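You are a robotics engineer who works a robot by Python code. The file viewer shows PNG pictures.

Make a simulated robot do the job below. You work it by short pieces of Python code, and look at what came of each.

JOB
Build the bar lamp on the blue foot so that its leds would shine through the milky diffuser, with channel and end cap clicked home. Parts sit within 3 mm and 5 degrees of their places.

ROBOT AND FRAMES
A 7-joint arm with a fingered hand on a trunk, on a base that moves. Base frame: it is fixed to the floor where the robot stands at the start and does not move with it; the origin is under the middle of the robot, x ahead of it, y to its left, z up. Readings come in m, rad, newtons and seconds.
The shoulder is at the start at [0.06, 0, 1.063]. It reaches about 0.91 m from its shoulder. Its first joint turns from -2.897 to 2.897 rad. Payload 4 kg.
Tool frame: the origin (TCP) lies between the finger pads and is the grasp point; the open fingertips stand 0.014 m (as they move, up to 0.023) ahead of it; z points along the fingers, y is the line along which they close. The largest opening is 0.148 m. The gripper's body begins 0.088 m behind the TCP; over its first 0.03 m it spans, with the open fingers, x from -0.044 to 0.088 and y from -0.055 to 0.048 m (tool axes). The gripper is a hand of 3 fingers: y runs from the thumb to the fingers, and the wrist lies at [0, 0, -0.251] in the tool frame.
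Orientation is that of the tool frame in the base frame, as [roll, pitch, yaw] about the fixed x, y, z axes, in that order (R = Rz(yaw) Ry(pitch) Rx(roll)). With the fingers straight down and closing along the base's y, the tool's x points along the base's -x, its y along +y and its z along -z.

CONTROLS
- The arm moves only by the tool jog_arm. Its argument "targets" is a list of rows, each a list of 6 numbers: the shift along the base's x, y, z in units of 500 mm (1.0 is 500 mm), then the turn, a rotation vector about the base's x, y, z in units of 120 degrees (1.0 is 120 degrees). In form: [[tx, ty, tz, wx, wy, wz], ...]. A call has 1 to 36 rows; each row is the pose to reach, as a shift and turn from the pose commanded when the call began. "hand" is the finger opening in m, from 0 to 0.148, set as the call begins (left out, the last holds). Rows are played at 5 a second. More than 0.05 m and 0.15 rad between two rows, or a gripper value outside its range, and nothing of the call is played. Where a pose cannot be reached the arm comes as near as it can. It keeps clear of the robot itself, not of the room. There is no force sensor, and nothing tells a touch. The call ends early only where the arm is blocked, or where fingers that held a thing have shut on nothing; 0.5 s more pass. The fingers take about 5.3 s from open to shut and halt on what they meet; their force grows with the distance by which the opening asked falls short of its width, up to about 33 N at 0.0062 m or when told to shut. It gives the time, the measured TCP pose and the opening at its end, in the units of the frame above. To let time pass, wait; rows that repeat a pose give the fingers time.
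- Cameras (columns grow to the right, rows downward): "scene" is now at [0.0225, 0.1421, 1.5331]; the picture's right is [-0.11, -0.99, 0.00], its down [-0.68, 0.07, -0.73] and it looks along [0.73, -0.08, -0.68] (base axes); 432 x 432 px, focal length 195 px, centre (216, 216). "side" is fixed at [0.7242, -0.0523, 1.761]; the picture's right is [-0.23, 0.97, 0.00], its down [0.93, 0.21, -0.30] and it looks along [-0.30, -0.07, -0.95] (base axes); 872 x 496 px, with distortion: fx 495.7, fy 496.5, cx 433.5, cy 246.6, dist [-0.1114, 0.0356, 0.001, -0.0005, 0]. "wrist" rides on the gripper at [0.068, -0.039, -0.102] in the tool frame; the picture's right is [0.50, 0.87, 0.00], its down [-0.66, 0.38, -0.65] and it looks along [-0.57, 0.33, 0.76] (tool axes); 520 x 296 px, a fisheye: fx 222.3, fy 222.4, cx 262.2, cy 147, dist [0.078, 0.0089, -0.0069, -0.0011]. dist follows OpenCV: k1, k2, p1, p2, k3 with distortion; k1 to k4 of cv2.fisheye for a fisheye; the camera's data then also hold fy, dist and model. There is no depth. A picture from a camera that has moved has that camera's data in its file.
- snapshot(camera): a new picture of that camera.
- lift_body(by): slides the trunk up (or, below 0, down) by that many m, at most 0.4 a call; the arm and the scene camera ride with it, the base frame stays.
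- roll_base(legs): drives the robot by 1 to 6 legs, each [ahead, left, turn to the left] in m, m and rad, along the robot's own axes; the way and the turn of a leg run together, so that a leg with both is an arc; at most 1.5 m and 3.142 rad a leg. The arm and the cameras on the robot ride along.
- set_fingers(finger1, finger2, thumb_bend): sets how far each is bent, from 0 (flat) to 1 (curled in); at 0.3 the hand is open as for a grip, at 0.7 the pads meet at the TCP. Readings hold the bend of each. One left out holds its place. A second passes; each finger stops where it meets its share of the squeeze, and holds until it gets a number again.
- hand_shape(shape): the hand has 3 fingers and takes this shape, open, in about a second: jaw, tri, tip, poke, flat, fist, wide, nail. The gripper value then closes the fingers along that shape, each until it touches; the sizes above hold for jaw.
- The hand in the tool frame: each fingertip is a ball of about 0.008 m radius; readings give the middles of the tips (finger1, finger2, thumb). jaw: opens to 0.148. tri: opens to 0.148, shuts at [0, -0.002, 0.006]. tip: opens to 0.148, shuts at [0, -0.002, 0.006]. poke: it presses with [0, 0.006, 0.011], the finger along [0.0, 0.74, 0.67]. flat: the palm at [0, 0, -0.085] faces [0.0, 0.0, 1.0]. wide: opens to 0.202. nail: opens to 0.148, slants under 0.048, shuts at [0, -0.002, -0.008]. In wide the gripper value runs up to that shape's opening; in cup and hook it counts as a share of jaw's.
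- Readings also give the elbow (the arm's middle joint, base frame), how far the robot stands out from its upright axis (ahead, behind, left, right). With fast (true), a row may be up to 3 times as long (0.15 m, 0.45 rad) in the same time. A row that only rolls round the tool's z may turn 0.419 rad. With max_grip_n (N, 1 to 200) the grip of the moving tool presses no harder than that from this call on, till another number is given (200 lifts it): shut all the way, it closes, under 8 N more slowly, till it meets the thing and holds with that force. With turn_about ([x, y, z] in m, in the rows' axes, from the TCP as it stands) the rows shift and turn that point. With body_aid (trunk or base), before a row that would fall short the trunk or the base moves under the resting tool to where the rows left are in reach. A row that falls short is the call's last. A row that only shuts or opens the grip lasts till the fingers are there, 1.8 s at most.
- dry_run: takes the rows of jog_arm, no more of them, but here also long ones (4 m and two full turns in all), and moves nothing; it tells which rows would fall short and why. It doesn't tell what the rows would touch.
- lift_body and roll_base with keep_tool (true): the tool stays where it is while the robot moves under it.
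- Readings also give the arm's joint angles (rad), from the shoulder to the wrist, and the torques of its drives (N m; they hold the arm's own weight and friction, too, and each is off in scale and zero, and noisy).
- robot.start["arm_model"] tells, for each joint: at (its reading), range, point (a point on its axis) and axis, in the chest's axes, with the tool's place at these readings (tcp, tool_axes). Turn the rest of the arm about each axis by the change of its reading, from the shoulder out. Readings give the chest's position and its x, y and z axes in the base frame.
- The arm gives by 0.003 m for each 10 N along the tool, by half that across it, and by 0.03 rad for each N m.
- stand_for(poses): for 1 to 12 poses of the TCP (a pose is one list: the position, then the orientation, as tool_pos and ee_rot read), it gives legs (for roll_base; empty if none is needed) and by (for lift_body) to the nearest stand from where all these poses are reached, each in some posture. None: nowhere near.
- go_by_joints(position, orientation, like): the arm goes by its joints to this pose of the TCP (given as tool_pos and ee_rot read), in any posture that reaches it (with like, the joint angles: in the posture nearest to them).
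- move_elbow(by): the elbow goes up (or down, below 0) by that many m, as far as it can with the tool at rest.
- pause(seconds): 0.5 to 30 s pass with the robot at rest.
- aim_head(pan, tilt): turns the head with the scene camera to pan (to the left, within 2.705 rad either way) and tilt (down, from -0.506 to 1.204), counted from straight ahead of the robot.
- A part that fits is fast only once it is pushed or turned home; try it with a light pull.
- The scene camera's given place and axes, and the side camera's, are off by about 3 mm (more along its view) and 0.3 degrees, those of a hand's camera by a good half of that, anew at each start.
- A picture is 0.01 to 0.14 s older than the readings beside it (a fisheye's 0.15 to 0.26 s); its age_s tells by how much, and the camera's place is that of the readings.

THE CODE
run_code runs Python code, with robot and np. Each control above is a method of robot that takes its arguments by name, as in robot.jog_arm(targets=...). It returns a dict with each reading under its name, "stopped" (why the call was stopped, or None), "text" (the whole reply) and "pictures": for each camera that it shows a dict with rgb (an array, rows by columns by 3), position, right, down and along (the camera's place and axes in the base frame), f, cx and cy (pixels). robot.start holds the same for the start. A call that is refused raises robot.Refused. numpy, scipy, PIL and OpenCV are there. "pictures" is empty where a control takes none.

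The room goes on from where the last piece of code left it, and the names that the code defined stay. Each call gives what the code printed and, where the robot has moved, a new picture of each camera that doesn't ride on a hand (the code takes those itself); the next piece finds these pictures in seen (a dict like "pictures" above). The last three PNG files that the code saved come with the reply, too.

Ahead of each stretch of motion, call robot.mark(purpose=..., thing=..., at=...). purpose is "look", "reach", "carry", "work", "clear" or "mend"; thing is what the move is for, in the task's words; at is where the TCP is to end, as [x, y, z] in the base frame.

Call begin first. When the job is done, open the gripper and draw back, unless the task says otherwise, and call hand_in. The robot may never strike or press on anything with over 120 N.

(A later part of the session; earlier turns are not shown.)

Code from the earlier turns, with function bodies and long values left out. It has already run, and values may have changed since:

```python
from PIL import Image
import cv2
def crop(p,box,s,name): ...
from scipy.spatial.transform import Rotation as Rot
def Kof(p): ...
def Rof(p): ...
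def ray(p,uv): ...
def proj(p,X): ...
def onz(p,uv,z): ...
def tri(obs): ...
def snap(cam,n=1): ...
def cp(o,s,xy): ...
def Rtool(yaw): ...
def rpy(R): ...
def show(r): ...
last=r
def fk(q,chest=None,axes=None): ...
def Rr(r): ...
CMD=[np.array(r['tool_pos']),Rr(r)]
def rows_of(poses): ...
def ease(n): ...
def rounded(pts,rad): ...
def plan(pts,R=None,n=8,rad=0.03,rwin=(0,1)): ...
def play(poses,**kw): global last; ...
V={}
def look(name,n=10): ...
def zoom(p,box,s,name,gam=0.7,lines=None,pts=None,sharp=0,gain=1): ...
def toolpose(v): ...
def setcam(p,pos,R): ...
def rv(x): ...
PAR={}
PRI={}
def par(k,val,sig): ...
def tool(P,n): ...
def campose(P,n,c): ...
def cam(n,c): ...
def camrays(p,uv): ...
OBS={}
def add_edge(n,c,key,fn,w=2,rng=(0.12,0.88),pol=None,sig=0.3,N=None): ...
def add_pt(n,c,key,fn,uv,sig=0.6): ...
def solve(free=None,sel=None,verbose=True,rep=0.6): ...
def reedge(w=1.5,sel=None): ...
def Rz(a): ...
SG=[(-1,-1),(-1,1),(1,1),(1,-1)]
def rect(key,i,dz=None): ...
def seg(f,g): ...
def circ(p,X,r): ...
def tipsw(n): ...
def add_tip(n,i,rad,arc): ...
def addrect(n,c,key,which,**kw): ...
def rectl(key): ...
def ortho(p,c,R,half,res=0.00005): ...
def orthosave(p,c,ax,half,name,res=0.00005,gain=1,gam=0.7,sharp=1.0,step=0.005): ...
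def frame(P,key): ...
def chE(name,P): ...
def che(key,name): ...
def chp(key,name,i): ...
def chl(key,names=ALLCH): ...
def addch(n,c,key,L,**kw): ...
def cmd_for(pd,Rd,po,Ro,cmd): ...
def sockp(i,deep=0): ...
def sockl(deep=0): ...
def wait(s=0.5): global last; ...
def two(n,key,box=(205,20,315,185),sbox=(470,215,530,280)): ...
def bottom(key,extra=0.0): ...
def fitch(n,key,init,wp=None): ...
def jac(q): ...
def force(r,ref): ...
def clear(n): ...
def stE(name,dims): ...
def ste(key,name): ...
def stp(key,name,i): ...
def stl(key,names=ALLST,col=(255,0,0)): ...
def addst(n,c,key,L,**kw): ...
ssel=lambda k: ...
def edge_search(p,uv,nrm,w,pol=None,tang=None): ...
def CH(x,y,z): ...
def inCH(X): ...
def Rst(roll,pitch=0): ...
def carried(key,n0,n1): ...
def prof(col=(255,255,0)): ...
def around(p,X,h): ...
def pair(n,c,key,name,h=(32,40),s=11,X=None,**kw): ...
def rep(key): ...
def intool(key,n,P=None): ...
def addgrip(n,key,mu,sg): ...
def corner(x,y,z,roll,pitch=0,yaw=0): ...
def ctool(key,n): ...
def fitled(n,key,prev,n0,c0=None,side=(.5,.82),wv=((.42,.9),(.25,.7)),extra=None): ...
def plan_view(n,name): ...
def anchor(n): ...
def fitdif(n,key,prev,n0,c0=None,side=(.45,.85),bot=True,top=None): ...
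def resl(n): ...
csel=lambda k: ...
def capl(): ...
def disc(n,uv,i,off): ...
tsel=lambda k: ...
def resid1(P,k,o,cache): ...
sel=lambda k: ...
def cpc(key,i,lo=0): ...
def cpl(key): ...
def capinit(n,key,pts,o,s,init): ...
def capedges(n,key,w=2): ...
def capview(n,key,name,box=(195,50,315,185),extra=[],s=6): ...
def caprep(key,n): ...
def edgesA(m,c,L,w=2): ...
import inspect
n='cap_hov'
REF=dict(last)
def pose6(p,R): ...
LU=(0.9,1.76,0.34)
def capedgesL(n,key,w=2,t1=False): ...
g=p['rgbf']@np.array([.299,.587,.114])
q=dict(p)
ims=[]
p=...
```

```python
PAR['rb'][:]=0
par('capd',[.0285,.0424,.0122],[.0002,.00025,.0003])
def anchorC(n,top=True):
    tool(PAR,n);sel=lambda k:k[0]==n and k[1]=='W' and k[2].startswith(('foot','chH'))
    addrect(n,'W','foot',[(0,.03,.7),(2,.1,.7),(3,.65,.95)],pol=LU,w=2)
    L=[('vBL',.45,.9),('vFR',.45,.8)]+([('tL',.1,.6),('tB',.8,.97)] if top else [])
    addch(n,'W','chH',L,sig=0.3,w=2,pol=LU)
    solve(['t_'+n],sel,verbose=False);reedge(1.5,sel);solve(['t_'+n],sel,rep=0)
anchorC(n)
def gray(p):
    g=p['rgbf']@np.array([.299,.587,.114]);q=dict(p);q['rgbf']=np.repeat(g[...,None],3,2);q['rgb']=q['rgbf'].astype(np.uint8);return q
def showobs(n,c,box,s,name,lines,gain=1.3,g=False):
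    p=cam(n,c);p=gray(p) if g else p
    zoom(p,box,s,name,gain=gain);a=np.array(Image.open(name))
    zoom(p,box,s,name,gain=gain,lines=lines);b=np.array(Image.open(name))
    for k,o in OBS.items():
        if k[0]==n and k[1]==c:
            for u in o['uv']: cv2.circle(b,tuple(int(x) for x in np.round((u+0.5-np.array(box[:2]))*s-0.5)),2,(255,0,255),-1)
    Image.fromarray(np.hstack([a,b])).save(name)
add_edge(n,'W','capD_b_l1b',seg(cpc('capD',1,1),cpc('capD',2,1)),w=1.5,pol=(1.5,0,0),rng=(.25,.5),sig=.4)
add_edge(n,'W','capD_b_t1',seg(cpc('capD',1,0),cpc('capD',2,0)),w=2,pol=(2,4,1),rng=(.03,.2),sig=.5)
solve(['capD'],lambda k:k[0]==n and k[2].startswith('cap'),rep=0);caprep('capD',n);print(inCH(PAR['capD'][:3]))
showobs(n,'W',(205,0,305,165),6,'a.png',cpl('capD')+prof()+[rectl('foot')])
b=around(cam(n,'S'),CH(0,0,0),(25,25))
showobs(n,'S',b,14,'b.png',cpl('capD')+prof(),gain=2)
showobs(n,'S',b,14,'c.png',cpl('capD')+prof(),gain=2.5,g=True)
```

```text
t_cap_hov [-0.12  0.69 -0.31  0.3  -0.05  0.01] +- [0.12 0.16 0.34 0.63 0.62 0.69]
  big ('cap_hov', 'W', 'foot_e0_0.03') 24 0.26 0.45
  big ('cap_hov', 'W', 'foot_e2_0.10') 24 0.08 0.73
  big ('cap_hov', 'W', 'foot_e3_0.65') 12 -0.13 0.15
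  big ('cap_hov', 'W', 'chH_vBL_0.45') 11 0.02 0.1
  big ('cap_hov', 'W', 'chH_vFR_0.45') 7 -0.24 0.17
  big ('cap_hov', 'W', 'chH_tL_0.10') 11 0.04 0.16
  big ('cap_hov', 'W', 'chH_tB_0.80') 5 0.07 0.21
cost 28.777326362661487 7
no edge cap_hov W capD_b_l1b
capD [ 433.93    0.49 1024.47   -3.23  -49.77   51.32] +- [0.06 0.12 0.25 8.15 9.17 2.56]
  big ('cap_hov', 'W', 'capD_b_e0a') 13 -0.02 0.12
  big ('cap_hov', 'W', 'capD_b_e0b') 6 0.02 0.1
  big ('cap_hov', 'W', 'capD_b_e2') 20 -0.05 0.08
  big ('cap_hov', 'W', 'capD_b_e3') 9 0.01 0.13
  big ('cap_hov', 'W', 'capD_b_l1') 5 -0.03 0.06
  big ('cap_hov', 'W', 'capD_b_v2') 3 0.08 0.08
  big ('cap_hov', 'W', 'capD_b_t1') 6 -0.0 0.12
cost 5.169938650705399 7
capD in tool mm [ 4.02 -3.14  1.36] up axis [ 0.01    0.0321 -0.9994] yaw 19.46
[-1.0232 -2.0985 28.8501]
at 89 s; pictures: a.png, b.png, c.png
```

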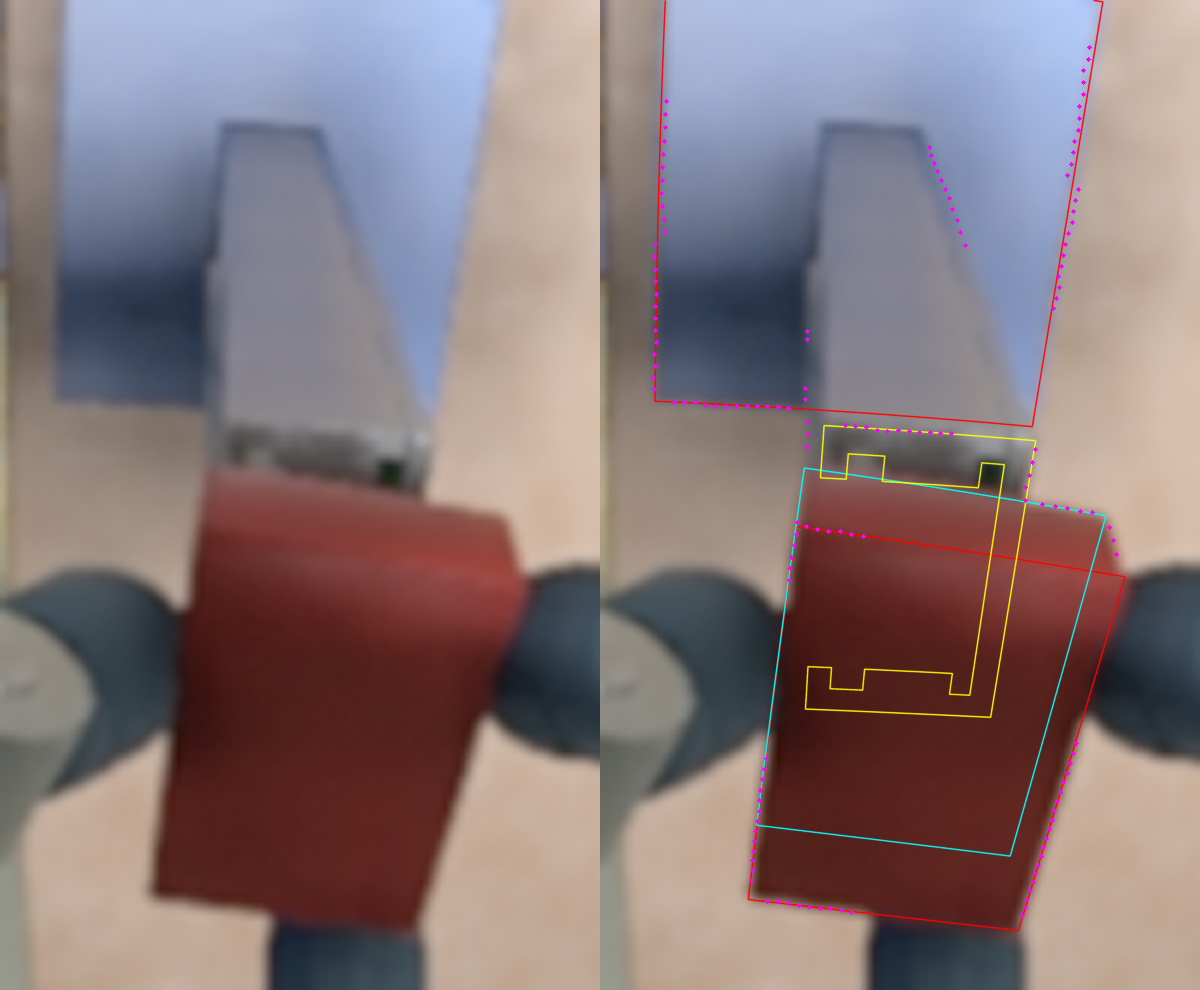

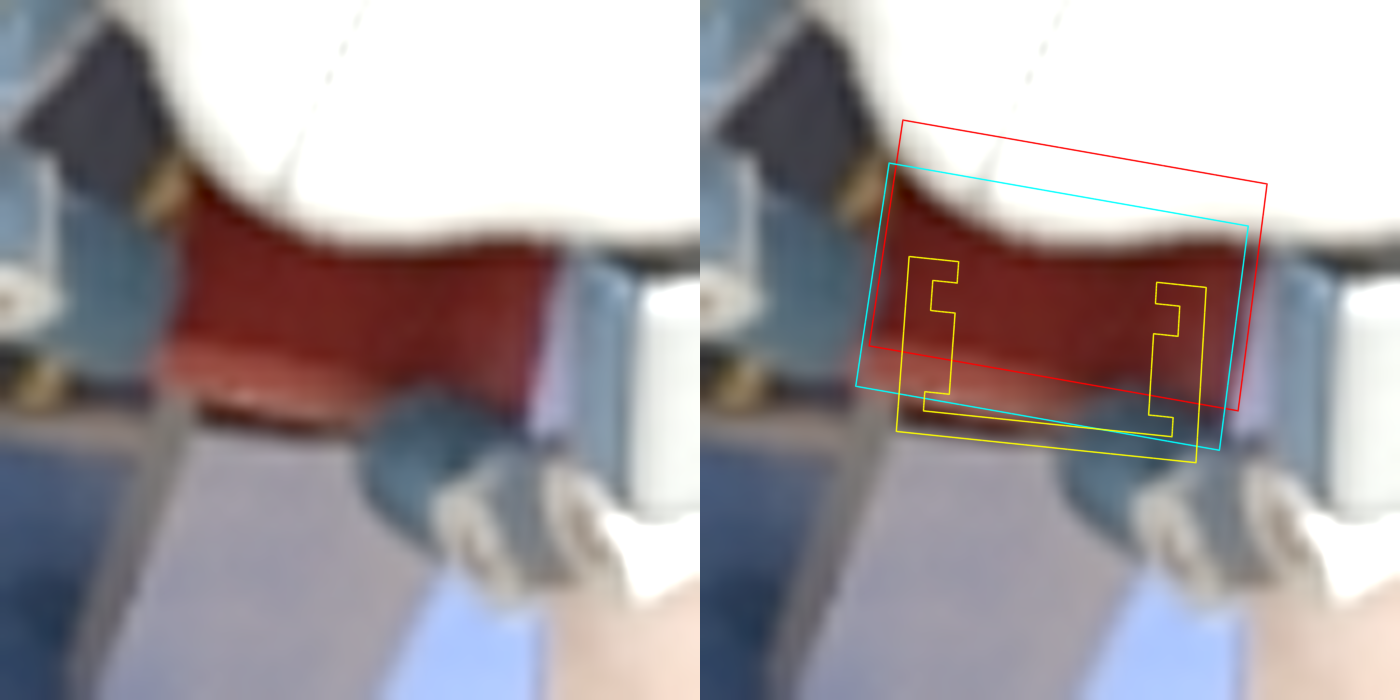

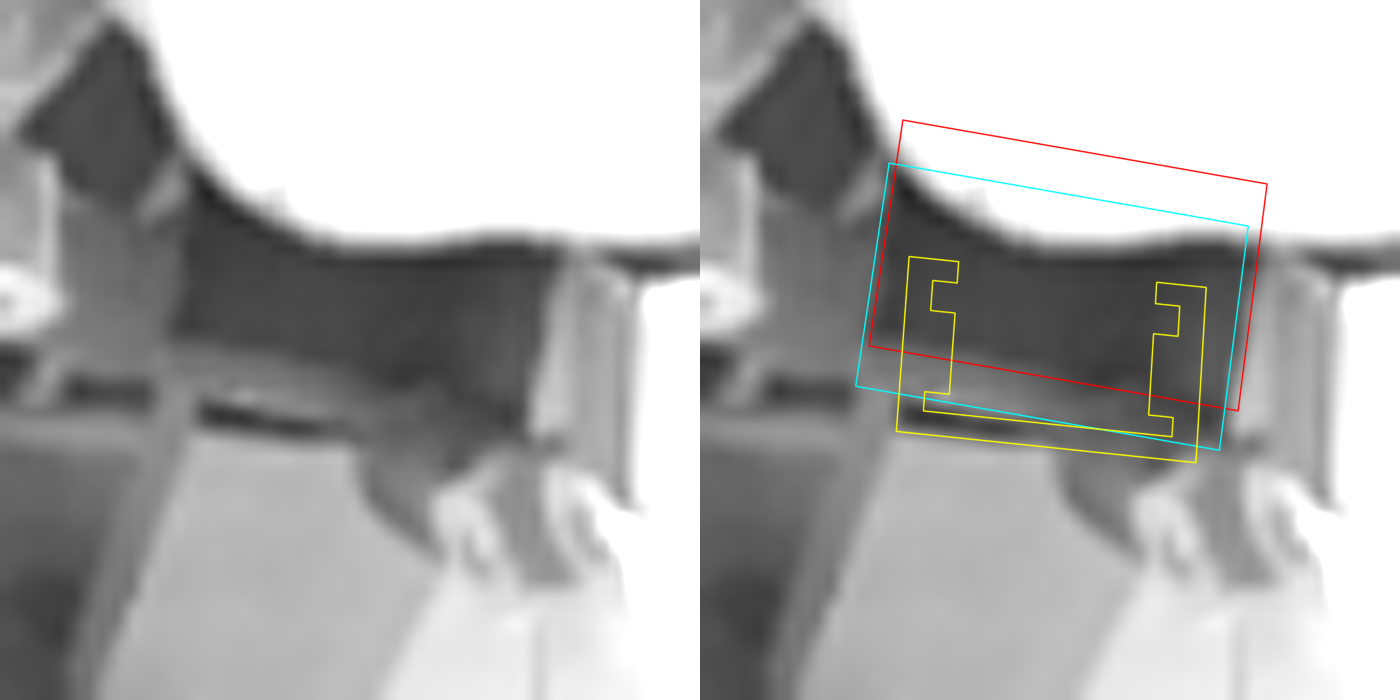

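```python
def capS(n,key):
    add_edge(n,'S',key+'_b_s1',seg(cpc(key,1,0),cpc(key,2,0)),w=1.5,pol=LU,rng=(.45,.95),sig=.25,N=8)
    add_edge(n,'S',key+'_b_s2',seg(cpc(key,2,0),cpc(key,3,0)),w=1.3,pol=(2,4,1),rng=(.55,.9),sig=.3,N=8)
capS(n,'capD');solve(['capD'],lambda k:k[0]==n and k[2].startswith('cap'),rep=0);caprep('capD',n);print(inCH(PAR['capD'][:3]))
A0=np.array([-11,17.7,-12.2])*1e-3;CYT=0.126
def capcmd(dx,dy,dz,tx,ty,key,n):
    Rd=Rz(CYT)@rv([tx,ty,0]);pd=CH(-11+dx,17.7+dy,dz)-Rd@A0
    return cmd_for(pd,Rd,*frame(PAR,key),V[n]['cmd'])
p,R=capcmd(-0.9,1.1,2.5,-0.055,-0.07,'capD',n)
print(p-CMD[0],Rot.from_matrix(R@CMD[1].T).as_rotvec())
ps=plan([p],R,n=4);ps=ps+[ps[-1]]
robot.mark(purpose='carry',thing='end cap',at=[float(x) for x in p])
play(ps);force(last,REF)
n0=n;n='cap_o1';look(n)
tool(PAR,n);par('capE',carried('capD',n0,n),[.01]*3+[.2,.2,.5])
showobs(n,'W',(205,0,305,165),6,'a.png',cpl('capE')+prof()+[rectl('foot')])
b=around(cam(n,'S'),CH(0,0,0),(25,25))
showobs(n,'S',b,14,'b.png',cpl('capE')+prof(),gain=2)
```

```text
capD [ 433.92    0.48 1024.46   -4.84  -53.08   50.82] +- [0.05 0.1  0.21 7.88 9.11 2.54]
  big ('cap_hov', 'W', 'capD_b_e0a') 13 0.01 0.12
  big ('cap_hov', 'W', 'capD_b_e0b') 6 0.03 0.1
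  big ('cap_hov', 'W', 'capD_b_e2') 20 -0.06 0.08
  big ('cap_hov', 'W', 'capD_b_e3') 9 0.01 0.12
  big ('cap_hov', 'W', 'capD_b_l1') 5 -0.07 0.06
  big ('cap_hov', 'W', 'capD_b_v2') 3 0.09 0.07
  big ('cap_hov', 'W', 'capD_b_t1') 6 0.07 0.11
  big ('cap_hov', 'S', 'capD_b_s1') 8 0.18 0.18
  big ('cap_hov', 'S', 'capD_b_s2') 8 0.39 0.09
cost 12.868046728209084 9
capD in tool mm [ 4.01 -3.15  1.37] up axis [ 0.0106  0.0285 -0.9995] yaw 19.43
[-1.0374 -2.1063 28.8377]
[-0.0009  0.0041 -0.0122] [-0.0458 -0.0214  0.074 ]
t 90.3 cmd [ 0.4348 -0.0001  1.014 ] meas-cmd mm [-1.2108  0.6868  0.3255] fk-cmd [ 0.1027 -1.4062  1.188 ] rot err mrad [-0.5709  2.3797  3.3166]
  gap 0.0343 tips [[0.0197, 0.0132, 0.0052], [-0.0193, 0.0113, 0.0051], [-0.0002, -0.0239, 0.0054]] bend [0.62, 0.63, 0.61] 
  q [-0.775, -0.192, -0.396, 2.295, -0.185, 0.951, 0.695] tau [-0.38, -4.3, 0.78, -5.78, -0.07, -0.16, 0.03] chest [0.0917, -0.0796, 1.0638]
  force on tool N [-0.   0.2  0.5]
  sd 2.5439152645486147 cam in cmd tool [ 0.0675 -0.0396 -0.1029]
at 90 s; pictures: scene, side, a.png, b.png
```

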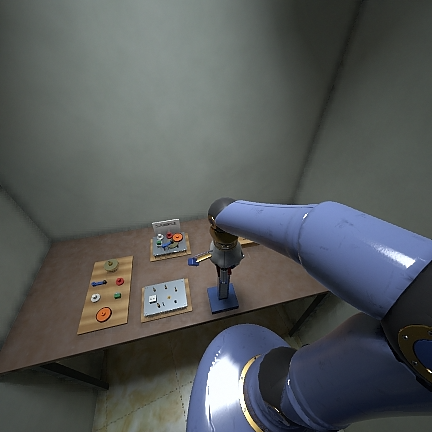

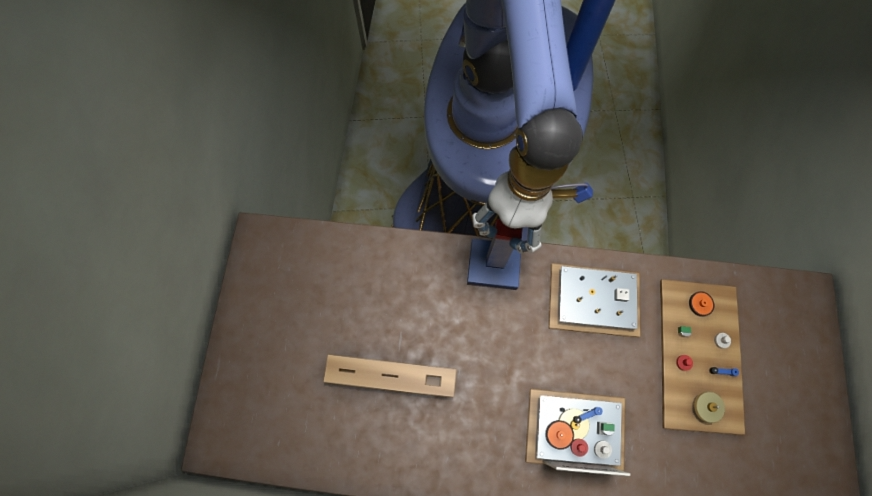

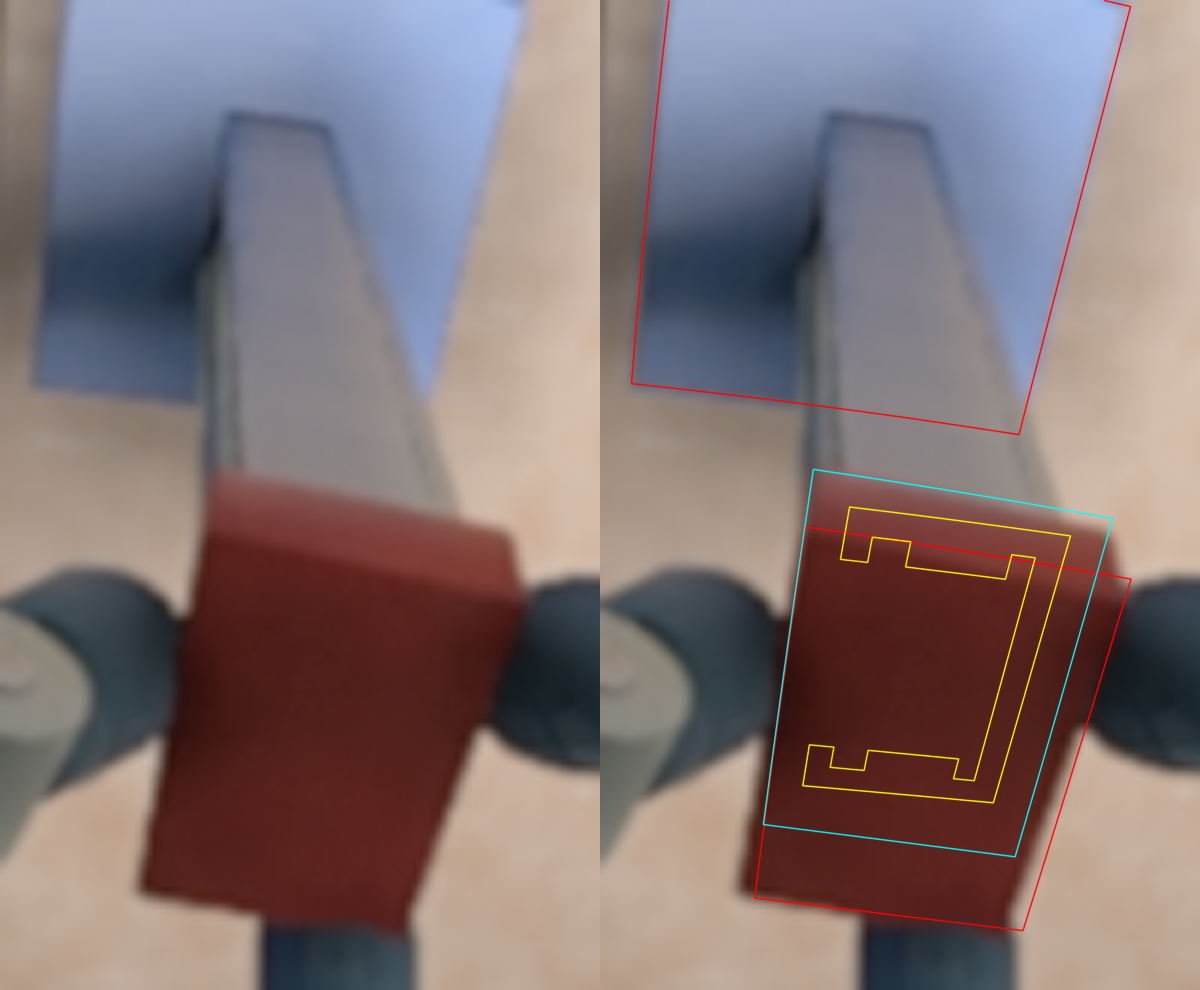

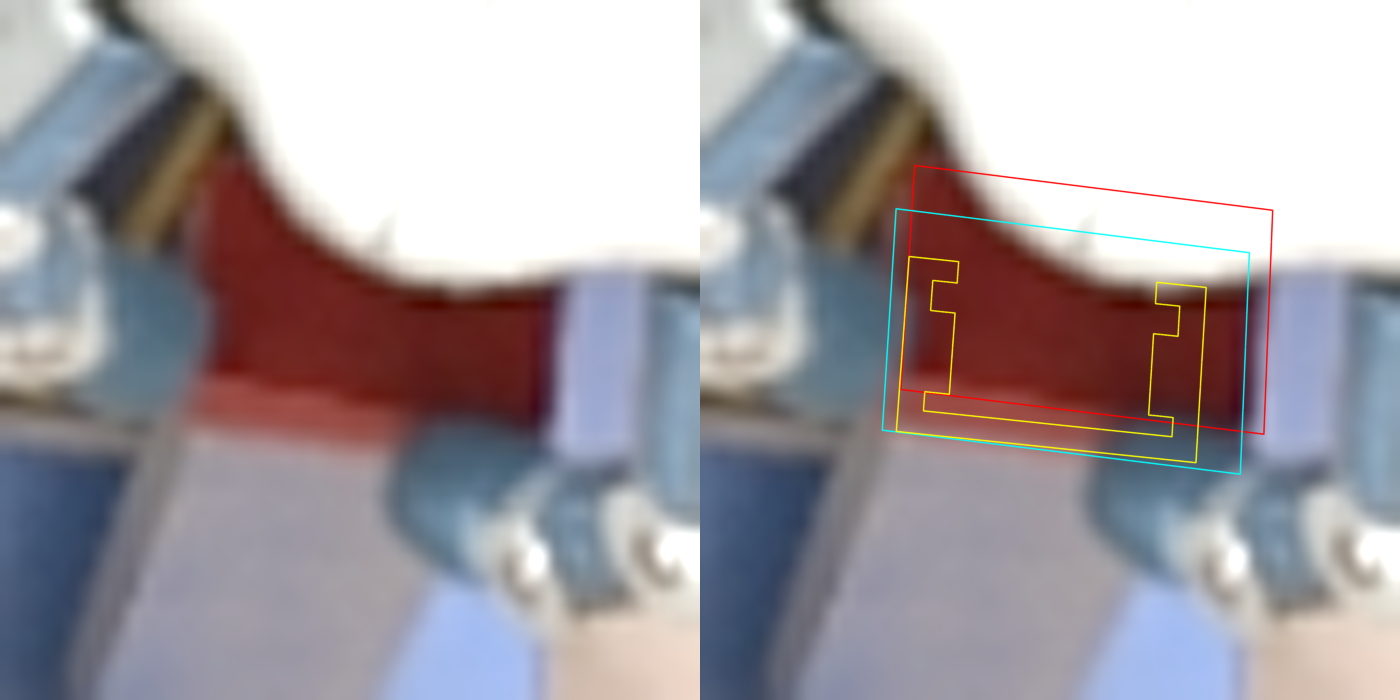

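```python
def anchorC(n):
    tool(PAR,n);sel=lambda k:k[0]==n and k[1]=='W' and k[2].startswith(('foot','chH'))
    addrect(n,'W','foot',[(0,.03,.3),(3,.7,.95)],pol=LU,w=2)
    addrect(n,'W','foot',[(2,.1,.35)],pol=LU,w=2,sig=.5)
    addch(n,'W','chH',[('vBL',.4,.9),('vBL',.045,.16),('vFR',.6,.9)],sig=0.25,w=1.5,pol=LU)
    addch(n,'W','chH',[('vFL',.06,.2)],sig=0.4,w=1.5,pol=LU)
    solve(['t_'+n],sel,verbose=False);reedge(1.5,sel);solve(['t_'+n],sel,rep=0)
def capedgesL(n,key,w=2):
    E=lambda nm,a,b,pol=LU,**kw:add_edge(n,'W',key+nm,seg(cpc(key,*a),cpc(key,*b)),w=w,pol=pol,**kw)
    E('_b_e0a',(0,0),(1,0),rng=(.06,.42),sig=.2);E('_b_e0b',(0,0),(1,0),rng=(.86,.96),sig=.25)
    E('_b_e2',(2,0),(3,0),rng=(.42,.94),sig=.2);E('_b_e3',(3,0),(0,0),rng=(.62,.93),sig=.2)
    E('_b_l1',(1,1),(2,1),rng=(.3,.95),sig=.25);E('_b_v2',(2,1),(2,0),rng=(.2,.6),sig=0.25);E('_b_t1',(1,0),(2,0),pol=(2,4,1),rng=(.08,.9),sig=.3)
def capfit(n,key,S=True):
    for w in (4,2,1.5):
        capedgesL(n,key,w);solve([key],lambda k:k[0]==n and k[2].startswith('cap'),verbose=False)
    if S: capS(n,key)
    solve([key],lambda k:k[0]==n and k[2].startswith('cap'),rep=0);caprep(key,n);caprel(key)
def caprel(key):
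    p,R=frame(PAR,key);print('top centre',inCH(p).round(2),'rot vs channel mrad',(Rot.from_matrix(Rz(CYT).T@R).as_rotvec()*1e3).round(1))
    for sx,sy in SG: print('  corner',sx,sy,(inCH(p+R@np.array([11*sx,17.7*sy,-12.2])*1e-3)-[11*sx,17.7*sy,0]).round(2))
anchorC(n);capfit(n,'capE')
print(tool(PAR,n)[0]-CMD[0],tool(PAR,n0)[0]-V[n0]['cmd'][0])
showobs(n,'W',(205,0,305,165),6,'a.png',cpl('capE')+prof()+[rectl('foot')])
showobs(n,'S',b,14,'b.png',cpl('capE')+prof(),gain=2)
```

```text
t_cap_o1 [-0.14  0.47 -0.27  0.65 -0.27 -0.14] +- [0.14 0.21 0.36 0.66 0.63 0.69]
  big ('cap_o1', 'W', 'foot_e0_0.03') 12 0.01 0.31
  big ('cap_o1', 'W', 'foot_e3_0.70') 11 -0.3 0.12
  big ('cap_o1', 'W', 'foot_e2_0.10') 12 0.97 0.64
  big ('cap_o1', 'W', 'chH_vBL_0.40') 17 -0.14 0.22
  big ('cap_o1', 'W', 'chH_vBL_0.04') 9 0.17 0.09
  big ('cap_o1', 'W', 'chH_vFR_0.60') 7 0.09 0.7
  big ('cap_o1', 'W', 'chH_vFL_0.06') 10 -0.21 0.13
cost 40.854755934562185 7
capE [ 431.49    4.02 1012.29  -24.96  -92.07   88.59] +- [ 0.06  0.13  0.2   6.41 11.95  3.02]
  big ('cap_o1', 'W', 'capE_b_e0a') 13 -0.1 0.1
  big ('cap_o1', 'W', 'capE_b_e0b') 4 -0.07 0.07
  big ('cap_o1', 'W', 'capE_b_e2') 19 -0.08 0.09
  big ('cap_o1', 'W', 'capE_b_e3') 9 -0.09 0.11
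  big ('cap_o1', 'W', 'capE_b_l1') 22 -0.37 0.07
  big ('cap_o1', 'W', 'capE_b_v2') 3 -0.05 0.07
  big ('cap_o1', 'W', 'capE_b_t1') 24 0.26 0.39
  big ('cap_o1', 'S', 'capE_b_s1') 8 0.34 0.08
  big ('cap_o1', 'S', 'capE_b_s2') 8 -0.35 0.21
cost 25.738374756657567 9
capE in tool mm [ 2.9  -3.18  1.46] up axis [-0.0128  0.0146 -0.9998] yaw 17.08
top centre [-3.01  1.7  16.67] rot vs channel mrad [-34.7 -88.9 -37.4]
  corner -1 -1 [-2.53  1.65  4.12]
  corner -1 1 [-1.23  1.61  2.96]
  corner 1 1 [-1.33  0.87  4.92]
  corner 1 -1 [-2.63  0.91  6.09]
[-0.001   0.0007  0.0002] [-0.0001 -0.0001 -0.0002]
at 90 s; pictures: a.png, b.png
```

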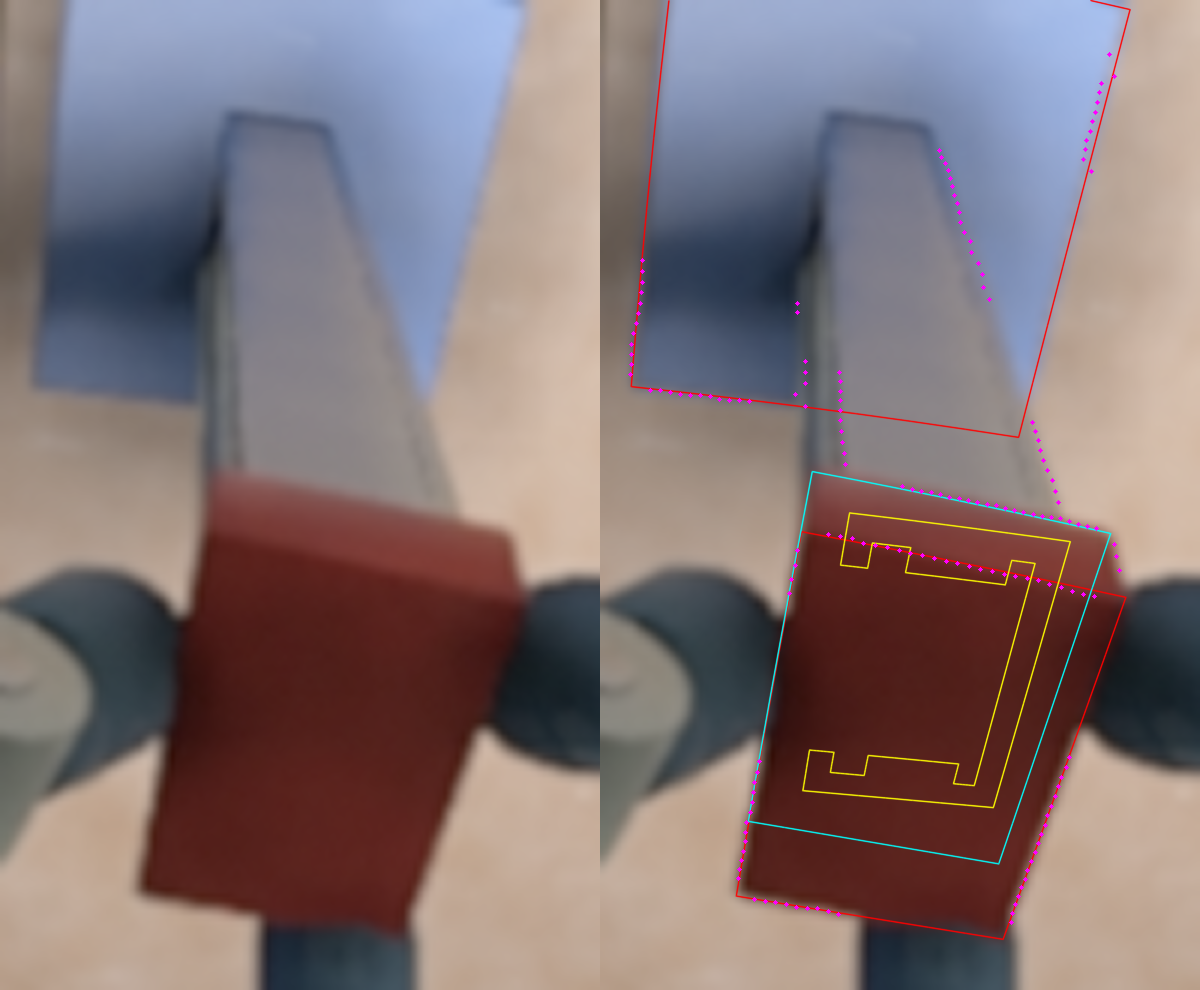

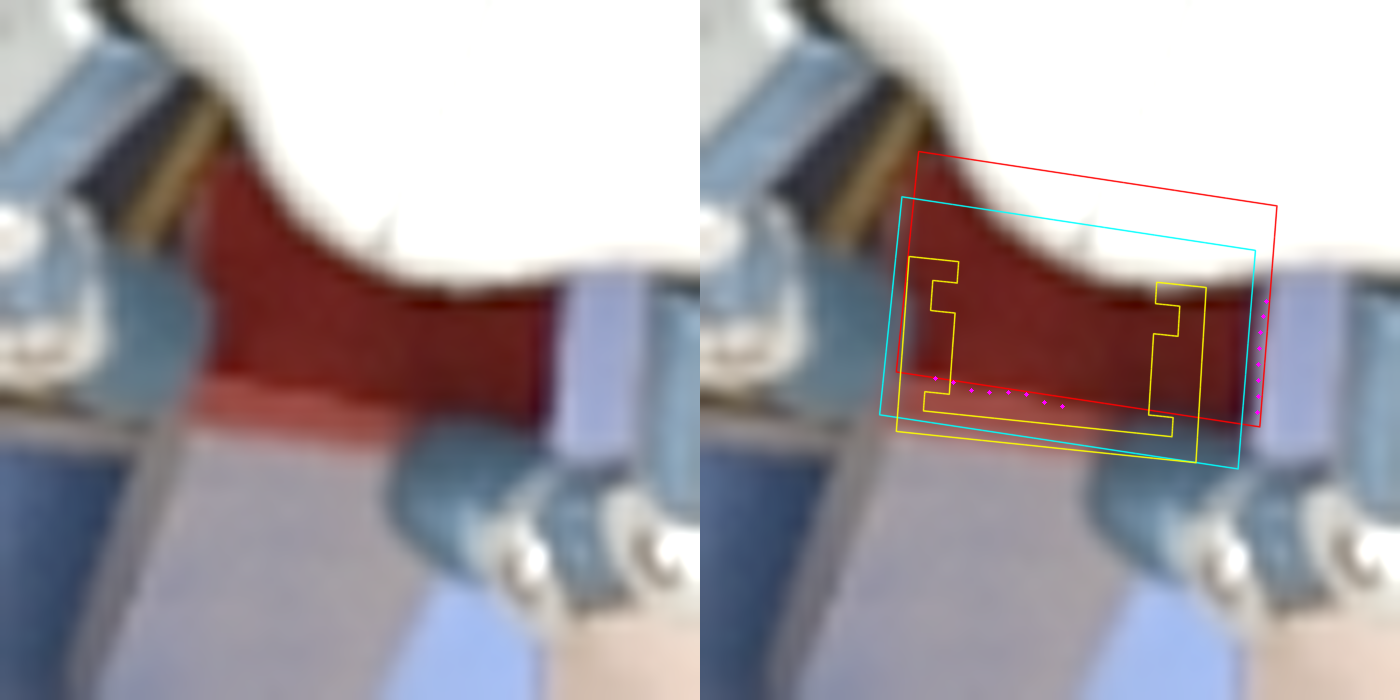

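```python
par('capM',0.65*PAR['capE']+0.35*carried('capD','cap_hov',n),[.01]*3+[.2,.2,.5])
seq=[(-1.5,1.5,1.5,-.06,-.09),(-1.5,1.5,-.5,-.08,-.09),(-1.2,1.3,-1.8,-.08,-.09),(-.2,.3,-2.0,-.08,-.09),(.6,-.6,-2.2,-.08,-.08),(.7,-.7,-2.7,-.08,-.04),(.5,-.7,-3.4,-.07,-.01),(.2,-.5,-4.0,-.045,0),(0,-.2,-4.4,-.015,0),(0,0,-4.6,0,0)]
ps=[capcmd(*s,'capM',n) for s in seq];ps.append(ps[-1])
for a,_ in ps: print((a-CMD[0])*1e3)
robot.mark(purpose='carry',thing='end cap',at=[float(x) for x in ps[-1][0]])
REF1=dict(last)
play(ps);force(last,REF);force(last,REF1)
n0=n;n='cap_o2';look(n)
tool(PAR,n);par('capF',carried('capM',n0,n),[.01]*3+[.2,.2,.5])
anchorC(n);capfit(n,'capF')
print(tool(PAR,n)[0]-CMD[0])
showobs(n,'W',(205,0,305,165),6,'a.png',cpl('capF')+prof()+[rectl('foot')])
showobs(n,'S',b,14,'b.png',cpl('capF')+prof(),gain=2)
```

```text
[-0.0647  0.652  -0.7921]
[-0.1234  0.9611 -2.3685]
[ 0.199   0.7997 -3.6685]
[ 1.315  -0.0689 -3.8685]
[ 2.3752 -0.8486 -4.1917]
[ 3.0947 -0.8794 -5.1995]
[ 3.3589 -1.0157 -6.5075]
[ 3.2268 -1.2091 -7.7781]
[ 3.0449 -1.3602 -8.8328]
[ 3.0461 -1.3664 -9.3649]
[ 3.0461 -1.3664 -9.3649]
t 92.7 cmd [ 0.4379 -0.0015  1.0046] meas-cmd mm [-0.3569  0.2533 -0.3095] fk-cmd [-0.3262 -1.1439  0.8458] rot err mrad [-1.0974 -4.0879  0.9396]
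  gap 0.0363 tips [[0.0213, 0.0118, 0.0044], [-0.0207, 0.0116, 0.0043], [-0.0002, -0.0239, 0.0054]] bend [0.62, 0.62, 0.6] 
  q [-0.756, -0.119, -0.447, 2.257, -0.082, 0.974, 0.545] tau [-0.38, -5.25, 0.39, -5.69, 0.07, -0.02, -0.03] chest [0.0917, -0.0799, 1.0638]
  force on tool N [ 1.   0.2 -1.2]
  force on tool N [ 1.  -0.  -1.6]
  sd 4.7488854207864595 cam in cmd tool [ 0.0678 -0.0393 -0.102 ]
no edge cap_o2 W chH_vFR_0.60
t_cap_o2 [-0.46 -0.41 -0.04 -0.25  0.07  0.11] +- [0.12 0.21 0.36 0.66 0.63 0.69]
  big ('cap_o2', 'W', 'foot_e0_0.03') 12 -0.21 0.16
  big ('cap_o2', 'W', 'foot_e3_0.70') 11 -0.03 0.11
  big ('cap_o2', 'W', 'foot_e2_0.10') 13 0.31 0.65
  big ('cap_o2', 'W', 'chH_vBL_0.40') 9 0.62 0.28
  big ('cap_o2', 'W', 'chH_vBL_0.04') 7 -0.26 0.74
  big ('cap_o2', 'W', 'chH_vFL_0.06') 9 0.17 0.12
cost 42.02218256075071 6
capF [ 434.38    2.68 1003.64   11.95   14.79  139.94] +- [ 0.05  0.12  0.22  6.22 11.76  2.87]
  big ('cap_o2', 'W', 'capF_b_e0a') 13 0.02 0.1
  big ('cap_o2', 'W', 'capF_b_e0b') 4 0.05 0.12
  big ('cap_o2', 'W', 'capF_b_e2') 19 0.02 0.05
  big ('cap_o2', 'W', 'capF_b_e3') 9 -0.03 0.12
  big ('cap_o2', 'W', 'capF_b_l1') 22 -0.07 0.11
  big ('cap_o2', 'W', 'capF_b_v2') 3 0.12 0.13
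  big ('cap_o2', 'W', 'capF_b_t1') 24 0.12 0.5
  big ('cap_o2', 'S', 'capF_b_s1') 5 -0.13 0.5
  big ('cap_o2', 'S', 'capF_b_s2') 6 -0.23 0.04
cost 22.68487562939473 9
capF in tool mm [ 3.91 -3.9   0.65] up axis [-0.0149  0.0416 -0.999 ] yaw 18.75
top centre [-0.3   0.01  8.02] rot vs channel mrad [13.8 13.1 13.9]
  corner -1 -1 [-0.18  0.01 -4.29]
  corner -1 1 [-0.74 -0.   -3.79]
  corner 1 1 [-0.75  0.35 -4.08]
  corner 1 -1 [-0.19  0.36 -4.57]
[-0.0004 -0.0004 -0.0002]
at 93 s; pictures: scene, side, a.png, b.png
```

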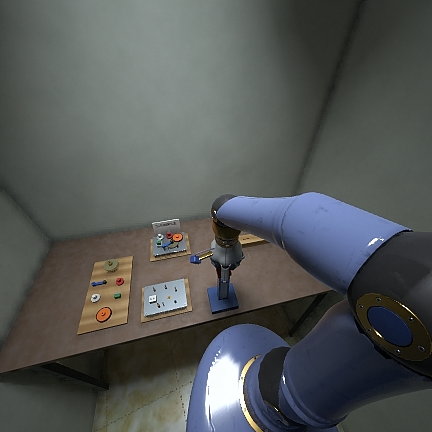

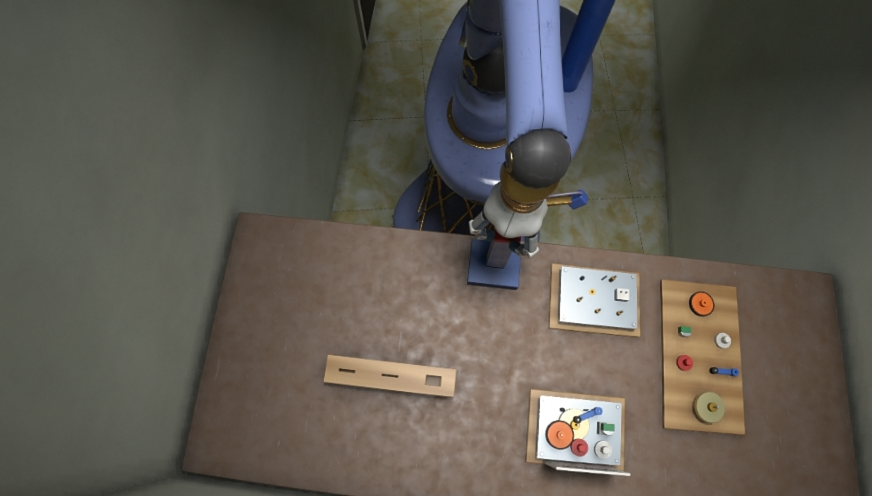

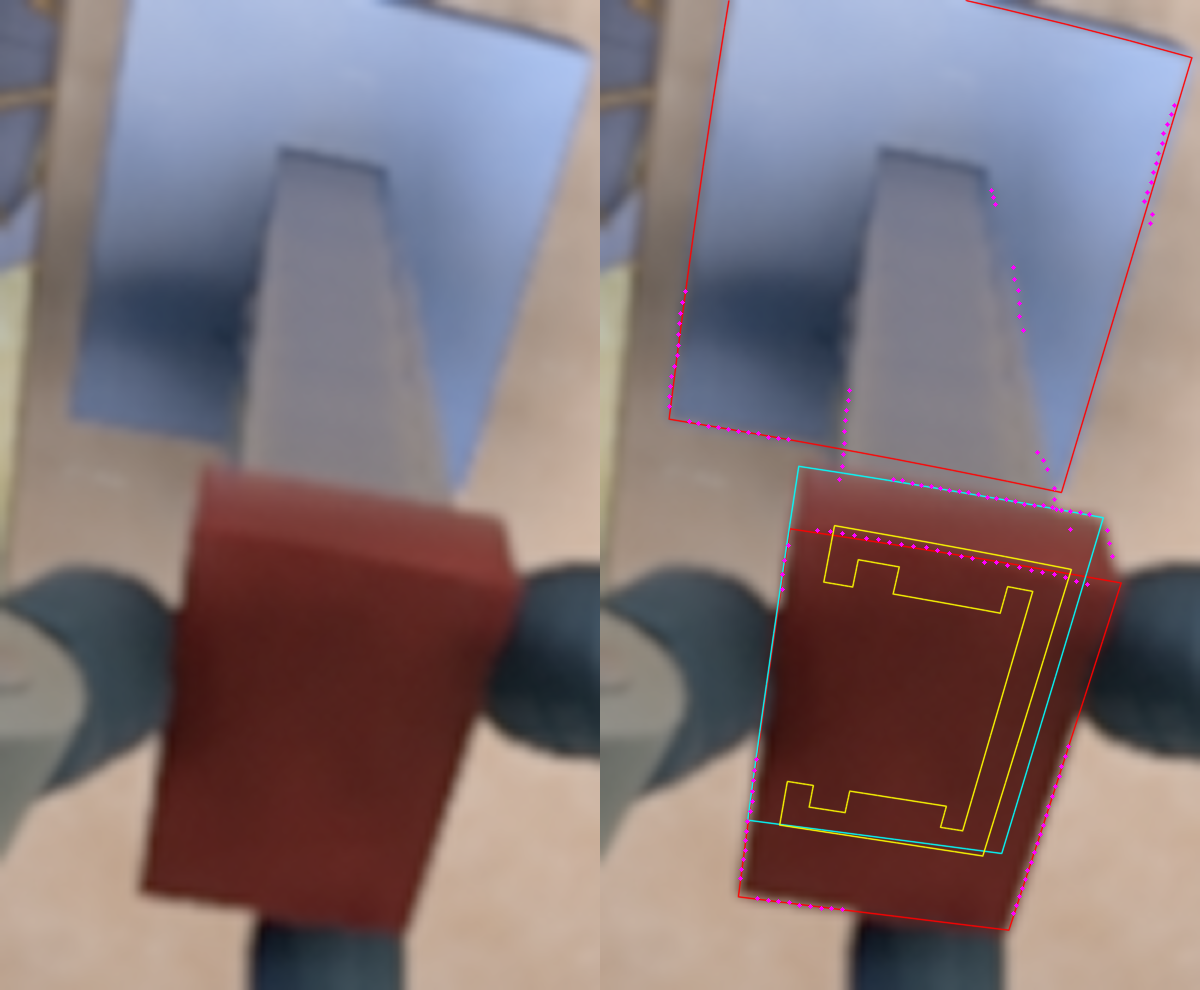

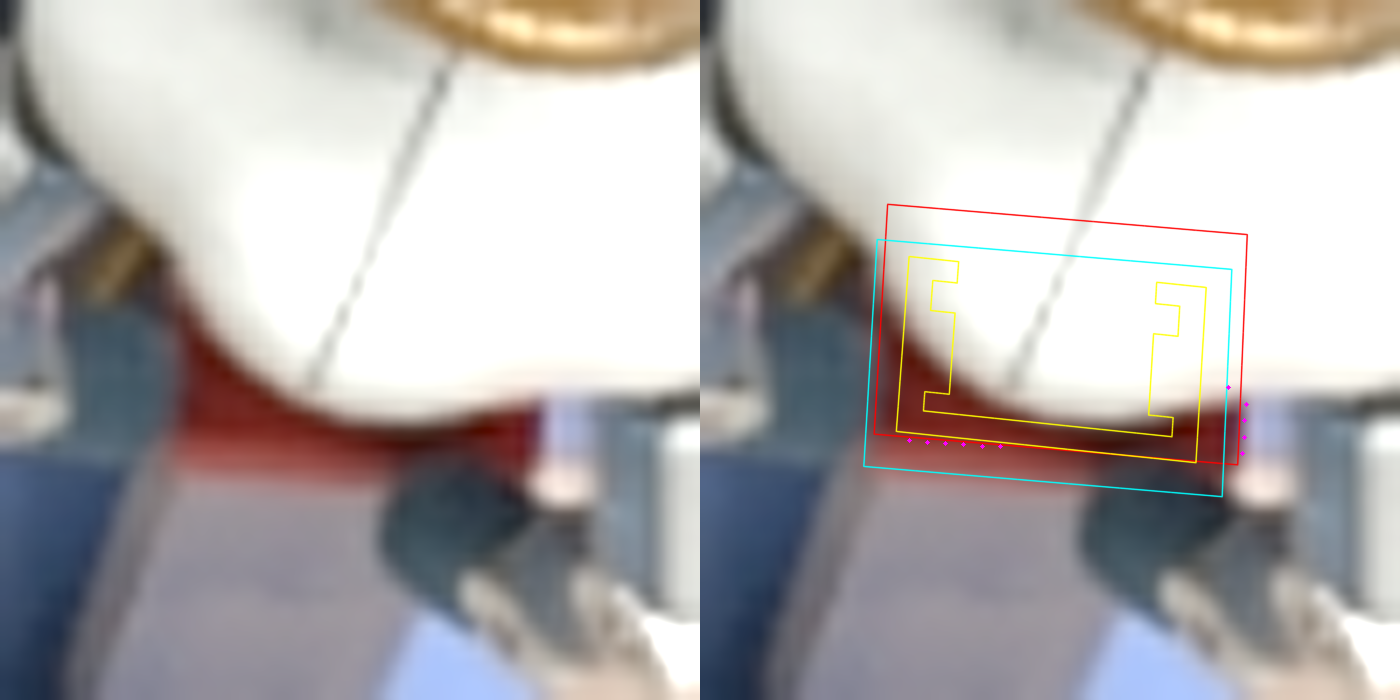

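```python
REF2=dict(last)
p=CMD[0]+[0,0,-0.009]
robot.mark(purpose='work',thing='end cap',at=[float(x) for x in p])
ps=plan([p],n=6);ps.append(ps[-1])
play(ps,max_grip_n=18);force(last,REF);force(last,REF2)
n0=n;n='cap_p1';look(n)
tool(PAR,n);par('capG',PAR['capF']+[0,0,-.005,0,0,0],[.01]*3+[.2,.2,.5])
def anchorC(n):
    tool(PAR,n);sel=lambda k:k[0]==n and k[1]=='W' and k[2].startswith(('foot','chH'))
    addrect(n,'W','foot',[(0,.03,.3),(3,.7,.95)],pol=LU,w=2)
    addrect(n,'W','foot',[(2,.1,.7)],pol=[-1,0.3,1.6],w=2,sig=.5)
    addch(n,'W','chH',[('vBL',.12,.9)],sig=0.4,w=1.5,pol=(-1.5,0,2))
    addch(n,'W','chH',[('vFL',.12,.3)],sig=0.3,w=1.5,pol=LU)
    solve(['t_'+n],sel,verbose=False);reedge(1.5,sel);solve(['t_'+n],sel,rep=0.4)
anchorC(n);capfit(n,'capG',S=False)
print(tool(PAR,n)[0]-CMD[0])
showobs(n,'W',(205,0,305,165),6,'a.png',cpl('capG')+prof()+[rectl('foot')])
showobs(n,'S',b,14,'b.png',cpl('capG')+prof(),gain=2)
```

```text
t 94.1 cmd [ 0.4379 -0.0015  0.9956] meas-cmd mm [-0.7569  0.0533  4.3905] fk-cmd [-0.4252 -2.085   4.6843] rot err mrad [-1.1015 -4.0868 -1.0604]
  gap 0.0353 tips [[0.0199, 0.0122, 0.0041], [-0.0189, 0.0096, 0.004], [-0.0001, -0.0225, 0.0044]] bend [0.63, 0.64, 0.61] 
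  q [-0.752, -0.11, -0.449, 2.267, -0.077, 0.956, 0.538] tau [-1.16, -2.78, 1.03, -3.58, 0.71, -0.41, -0.06] chest [0.0915, -0.0802, 1.0638]
  force on tool N [ 0.3 -3.1  8.4]
  force on tool N [-0.7 -3.3  9.6]
  sd 4.2050447057612 cam in cmd tool [ 0.0654 -0.039  -0.1058]
t_cap_p1 [-0.18  0.63 -0.38  0.57 -0.51  0.06] +- [0.12 0.24 0.36 0.67 0.65 0.69]
cost 15.710283760157624 5
capG [ 434.65    3.14 1000.16    2.31    9.77  148.59] +- [ 0.06  0.14  0.24  6.31 12.17  2.86]
  big ('cap_p1', 'W', 'capG_b_e0a') 13 0.03 0.1
  big ('cap_p1', 'W', 'capG_b_e0b') 4 0.03 0.06
  big ('cap_p1', 'W', 'capG_b_e2') 19 -0.01 0.05
  big ('cap_p1', 'W', 'capG_b_e3') 9 -0.04 0.19
  big ('cap_p1', 'W', 'capG_b_l1') 22 -0.16 0.09
  big ('cap_p1', 'W', 'capG_b_v2') 3 0.09 0.04
  big ('cap_p1', 'W', 'capG_b_t1') 22 0.21 0.52
cost 12.596689769090323 7
capG in tool mm [ 4.6 -3.6 -1. ] up axis [-0.0044  0.0341 -0.9994] yaw 19.31
top centre [0.02 0.44 4.53] rot vs channel mrad [ 3.6  9.4 22.6]
  corner -1 -1 [ 0.34  0.22 -7.63]
  corner -1 1 [-0.53  0.21 -7.5 ]
  corner 1 1 [-0.53  0.75 -7.7 ]
  corner 1 -1 [ 0.34  0.76 -7.83]
[-0.0005 -0.0006  0.0037]
at 94 s; pictures: scene, side, a.png, b.png
```

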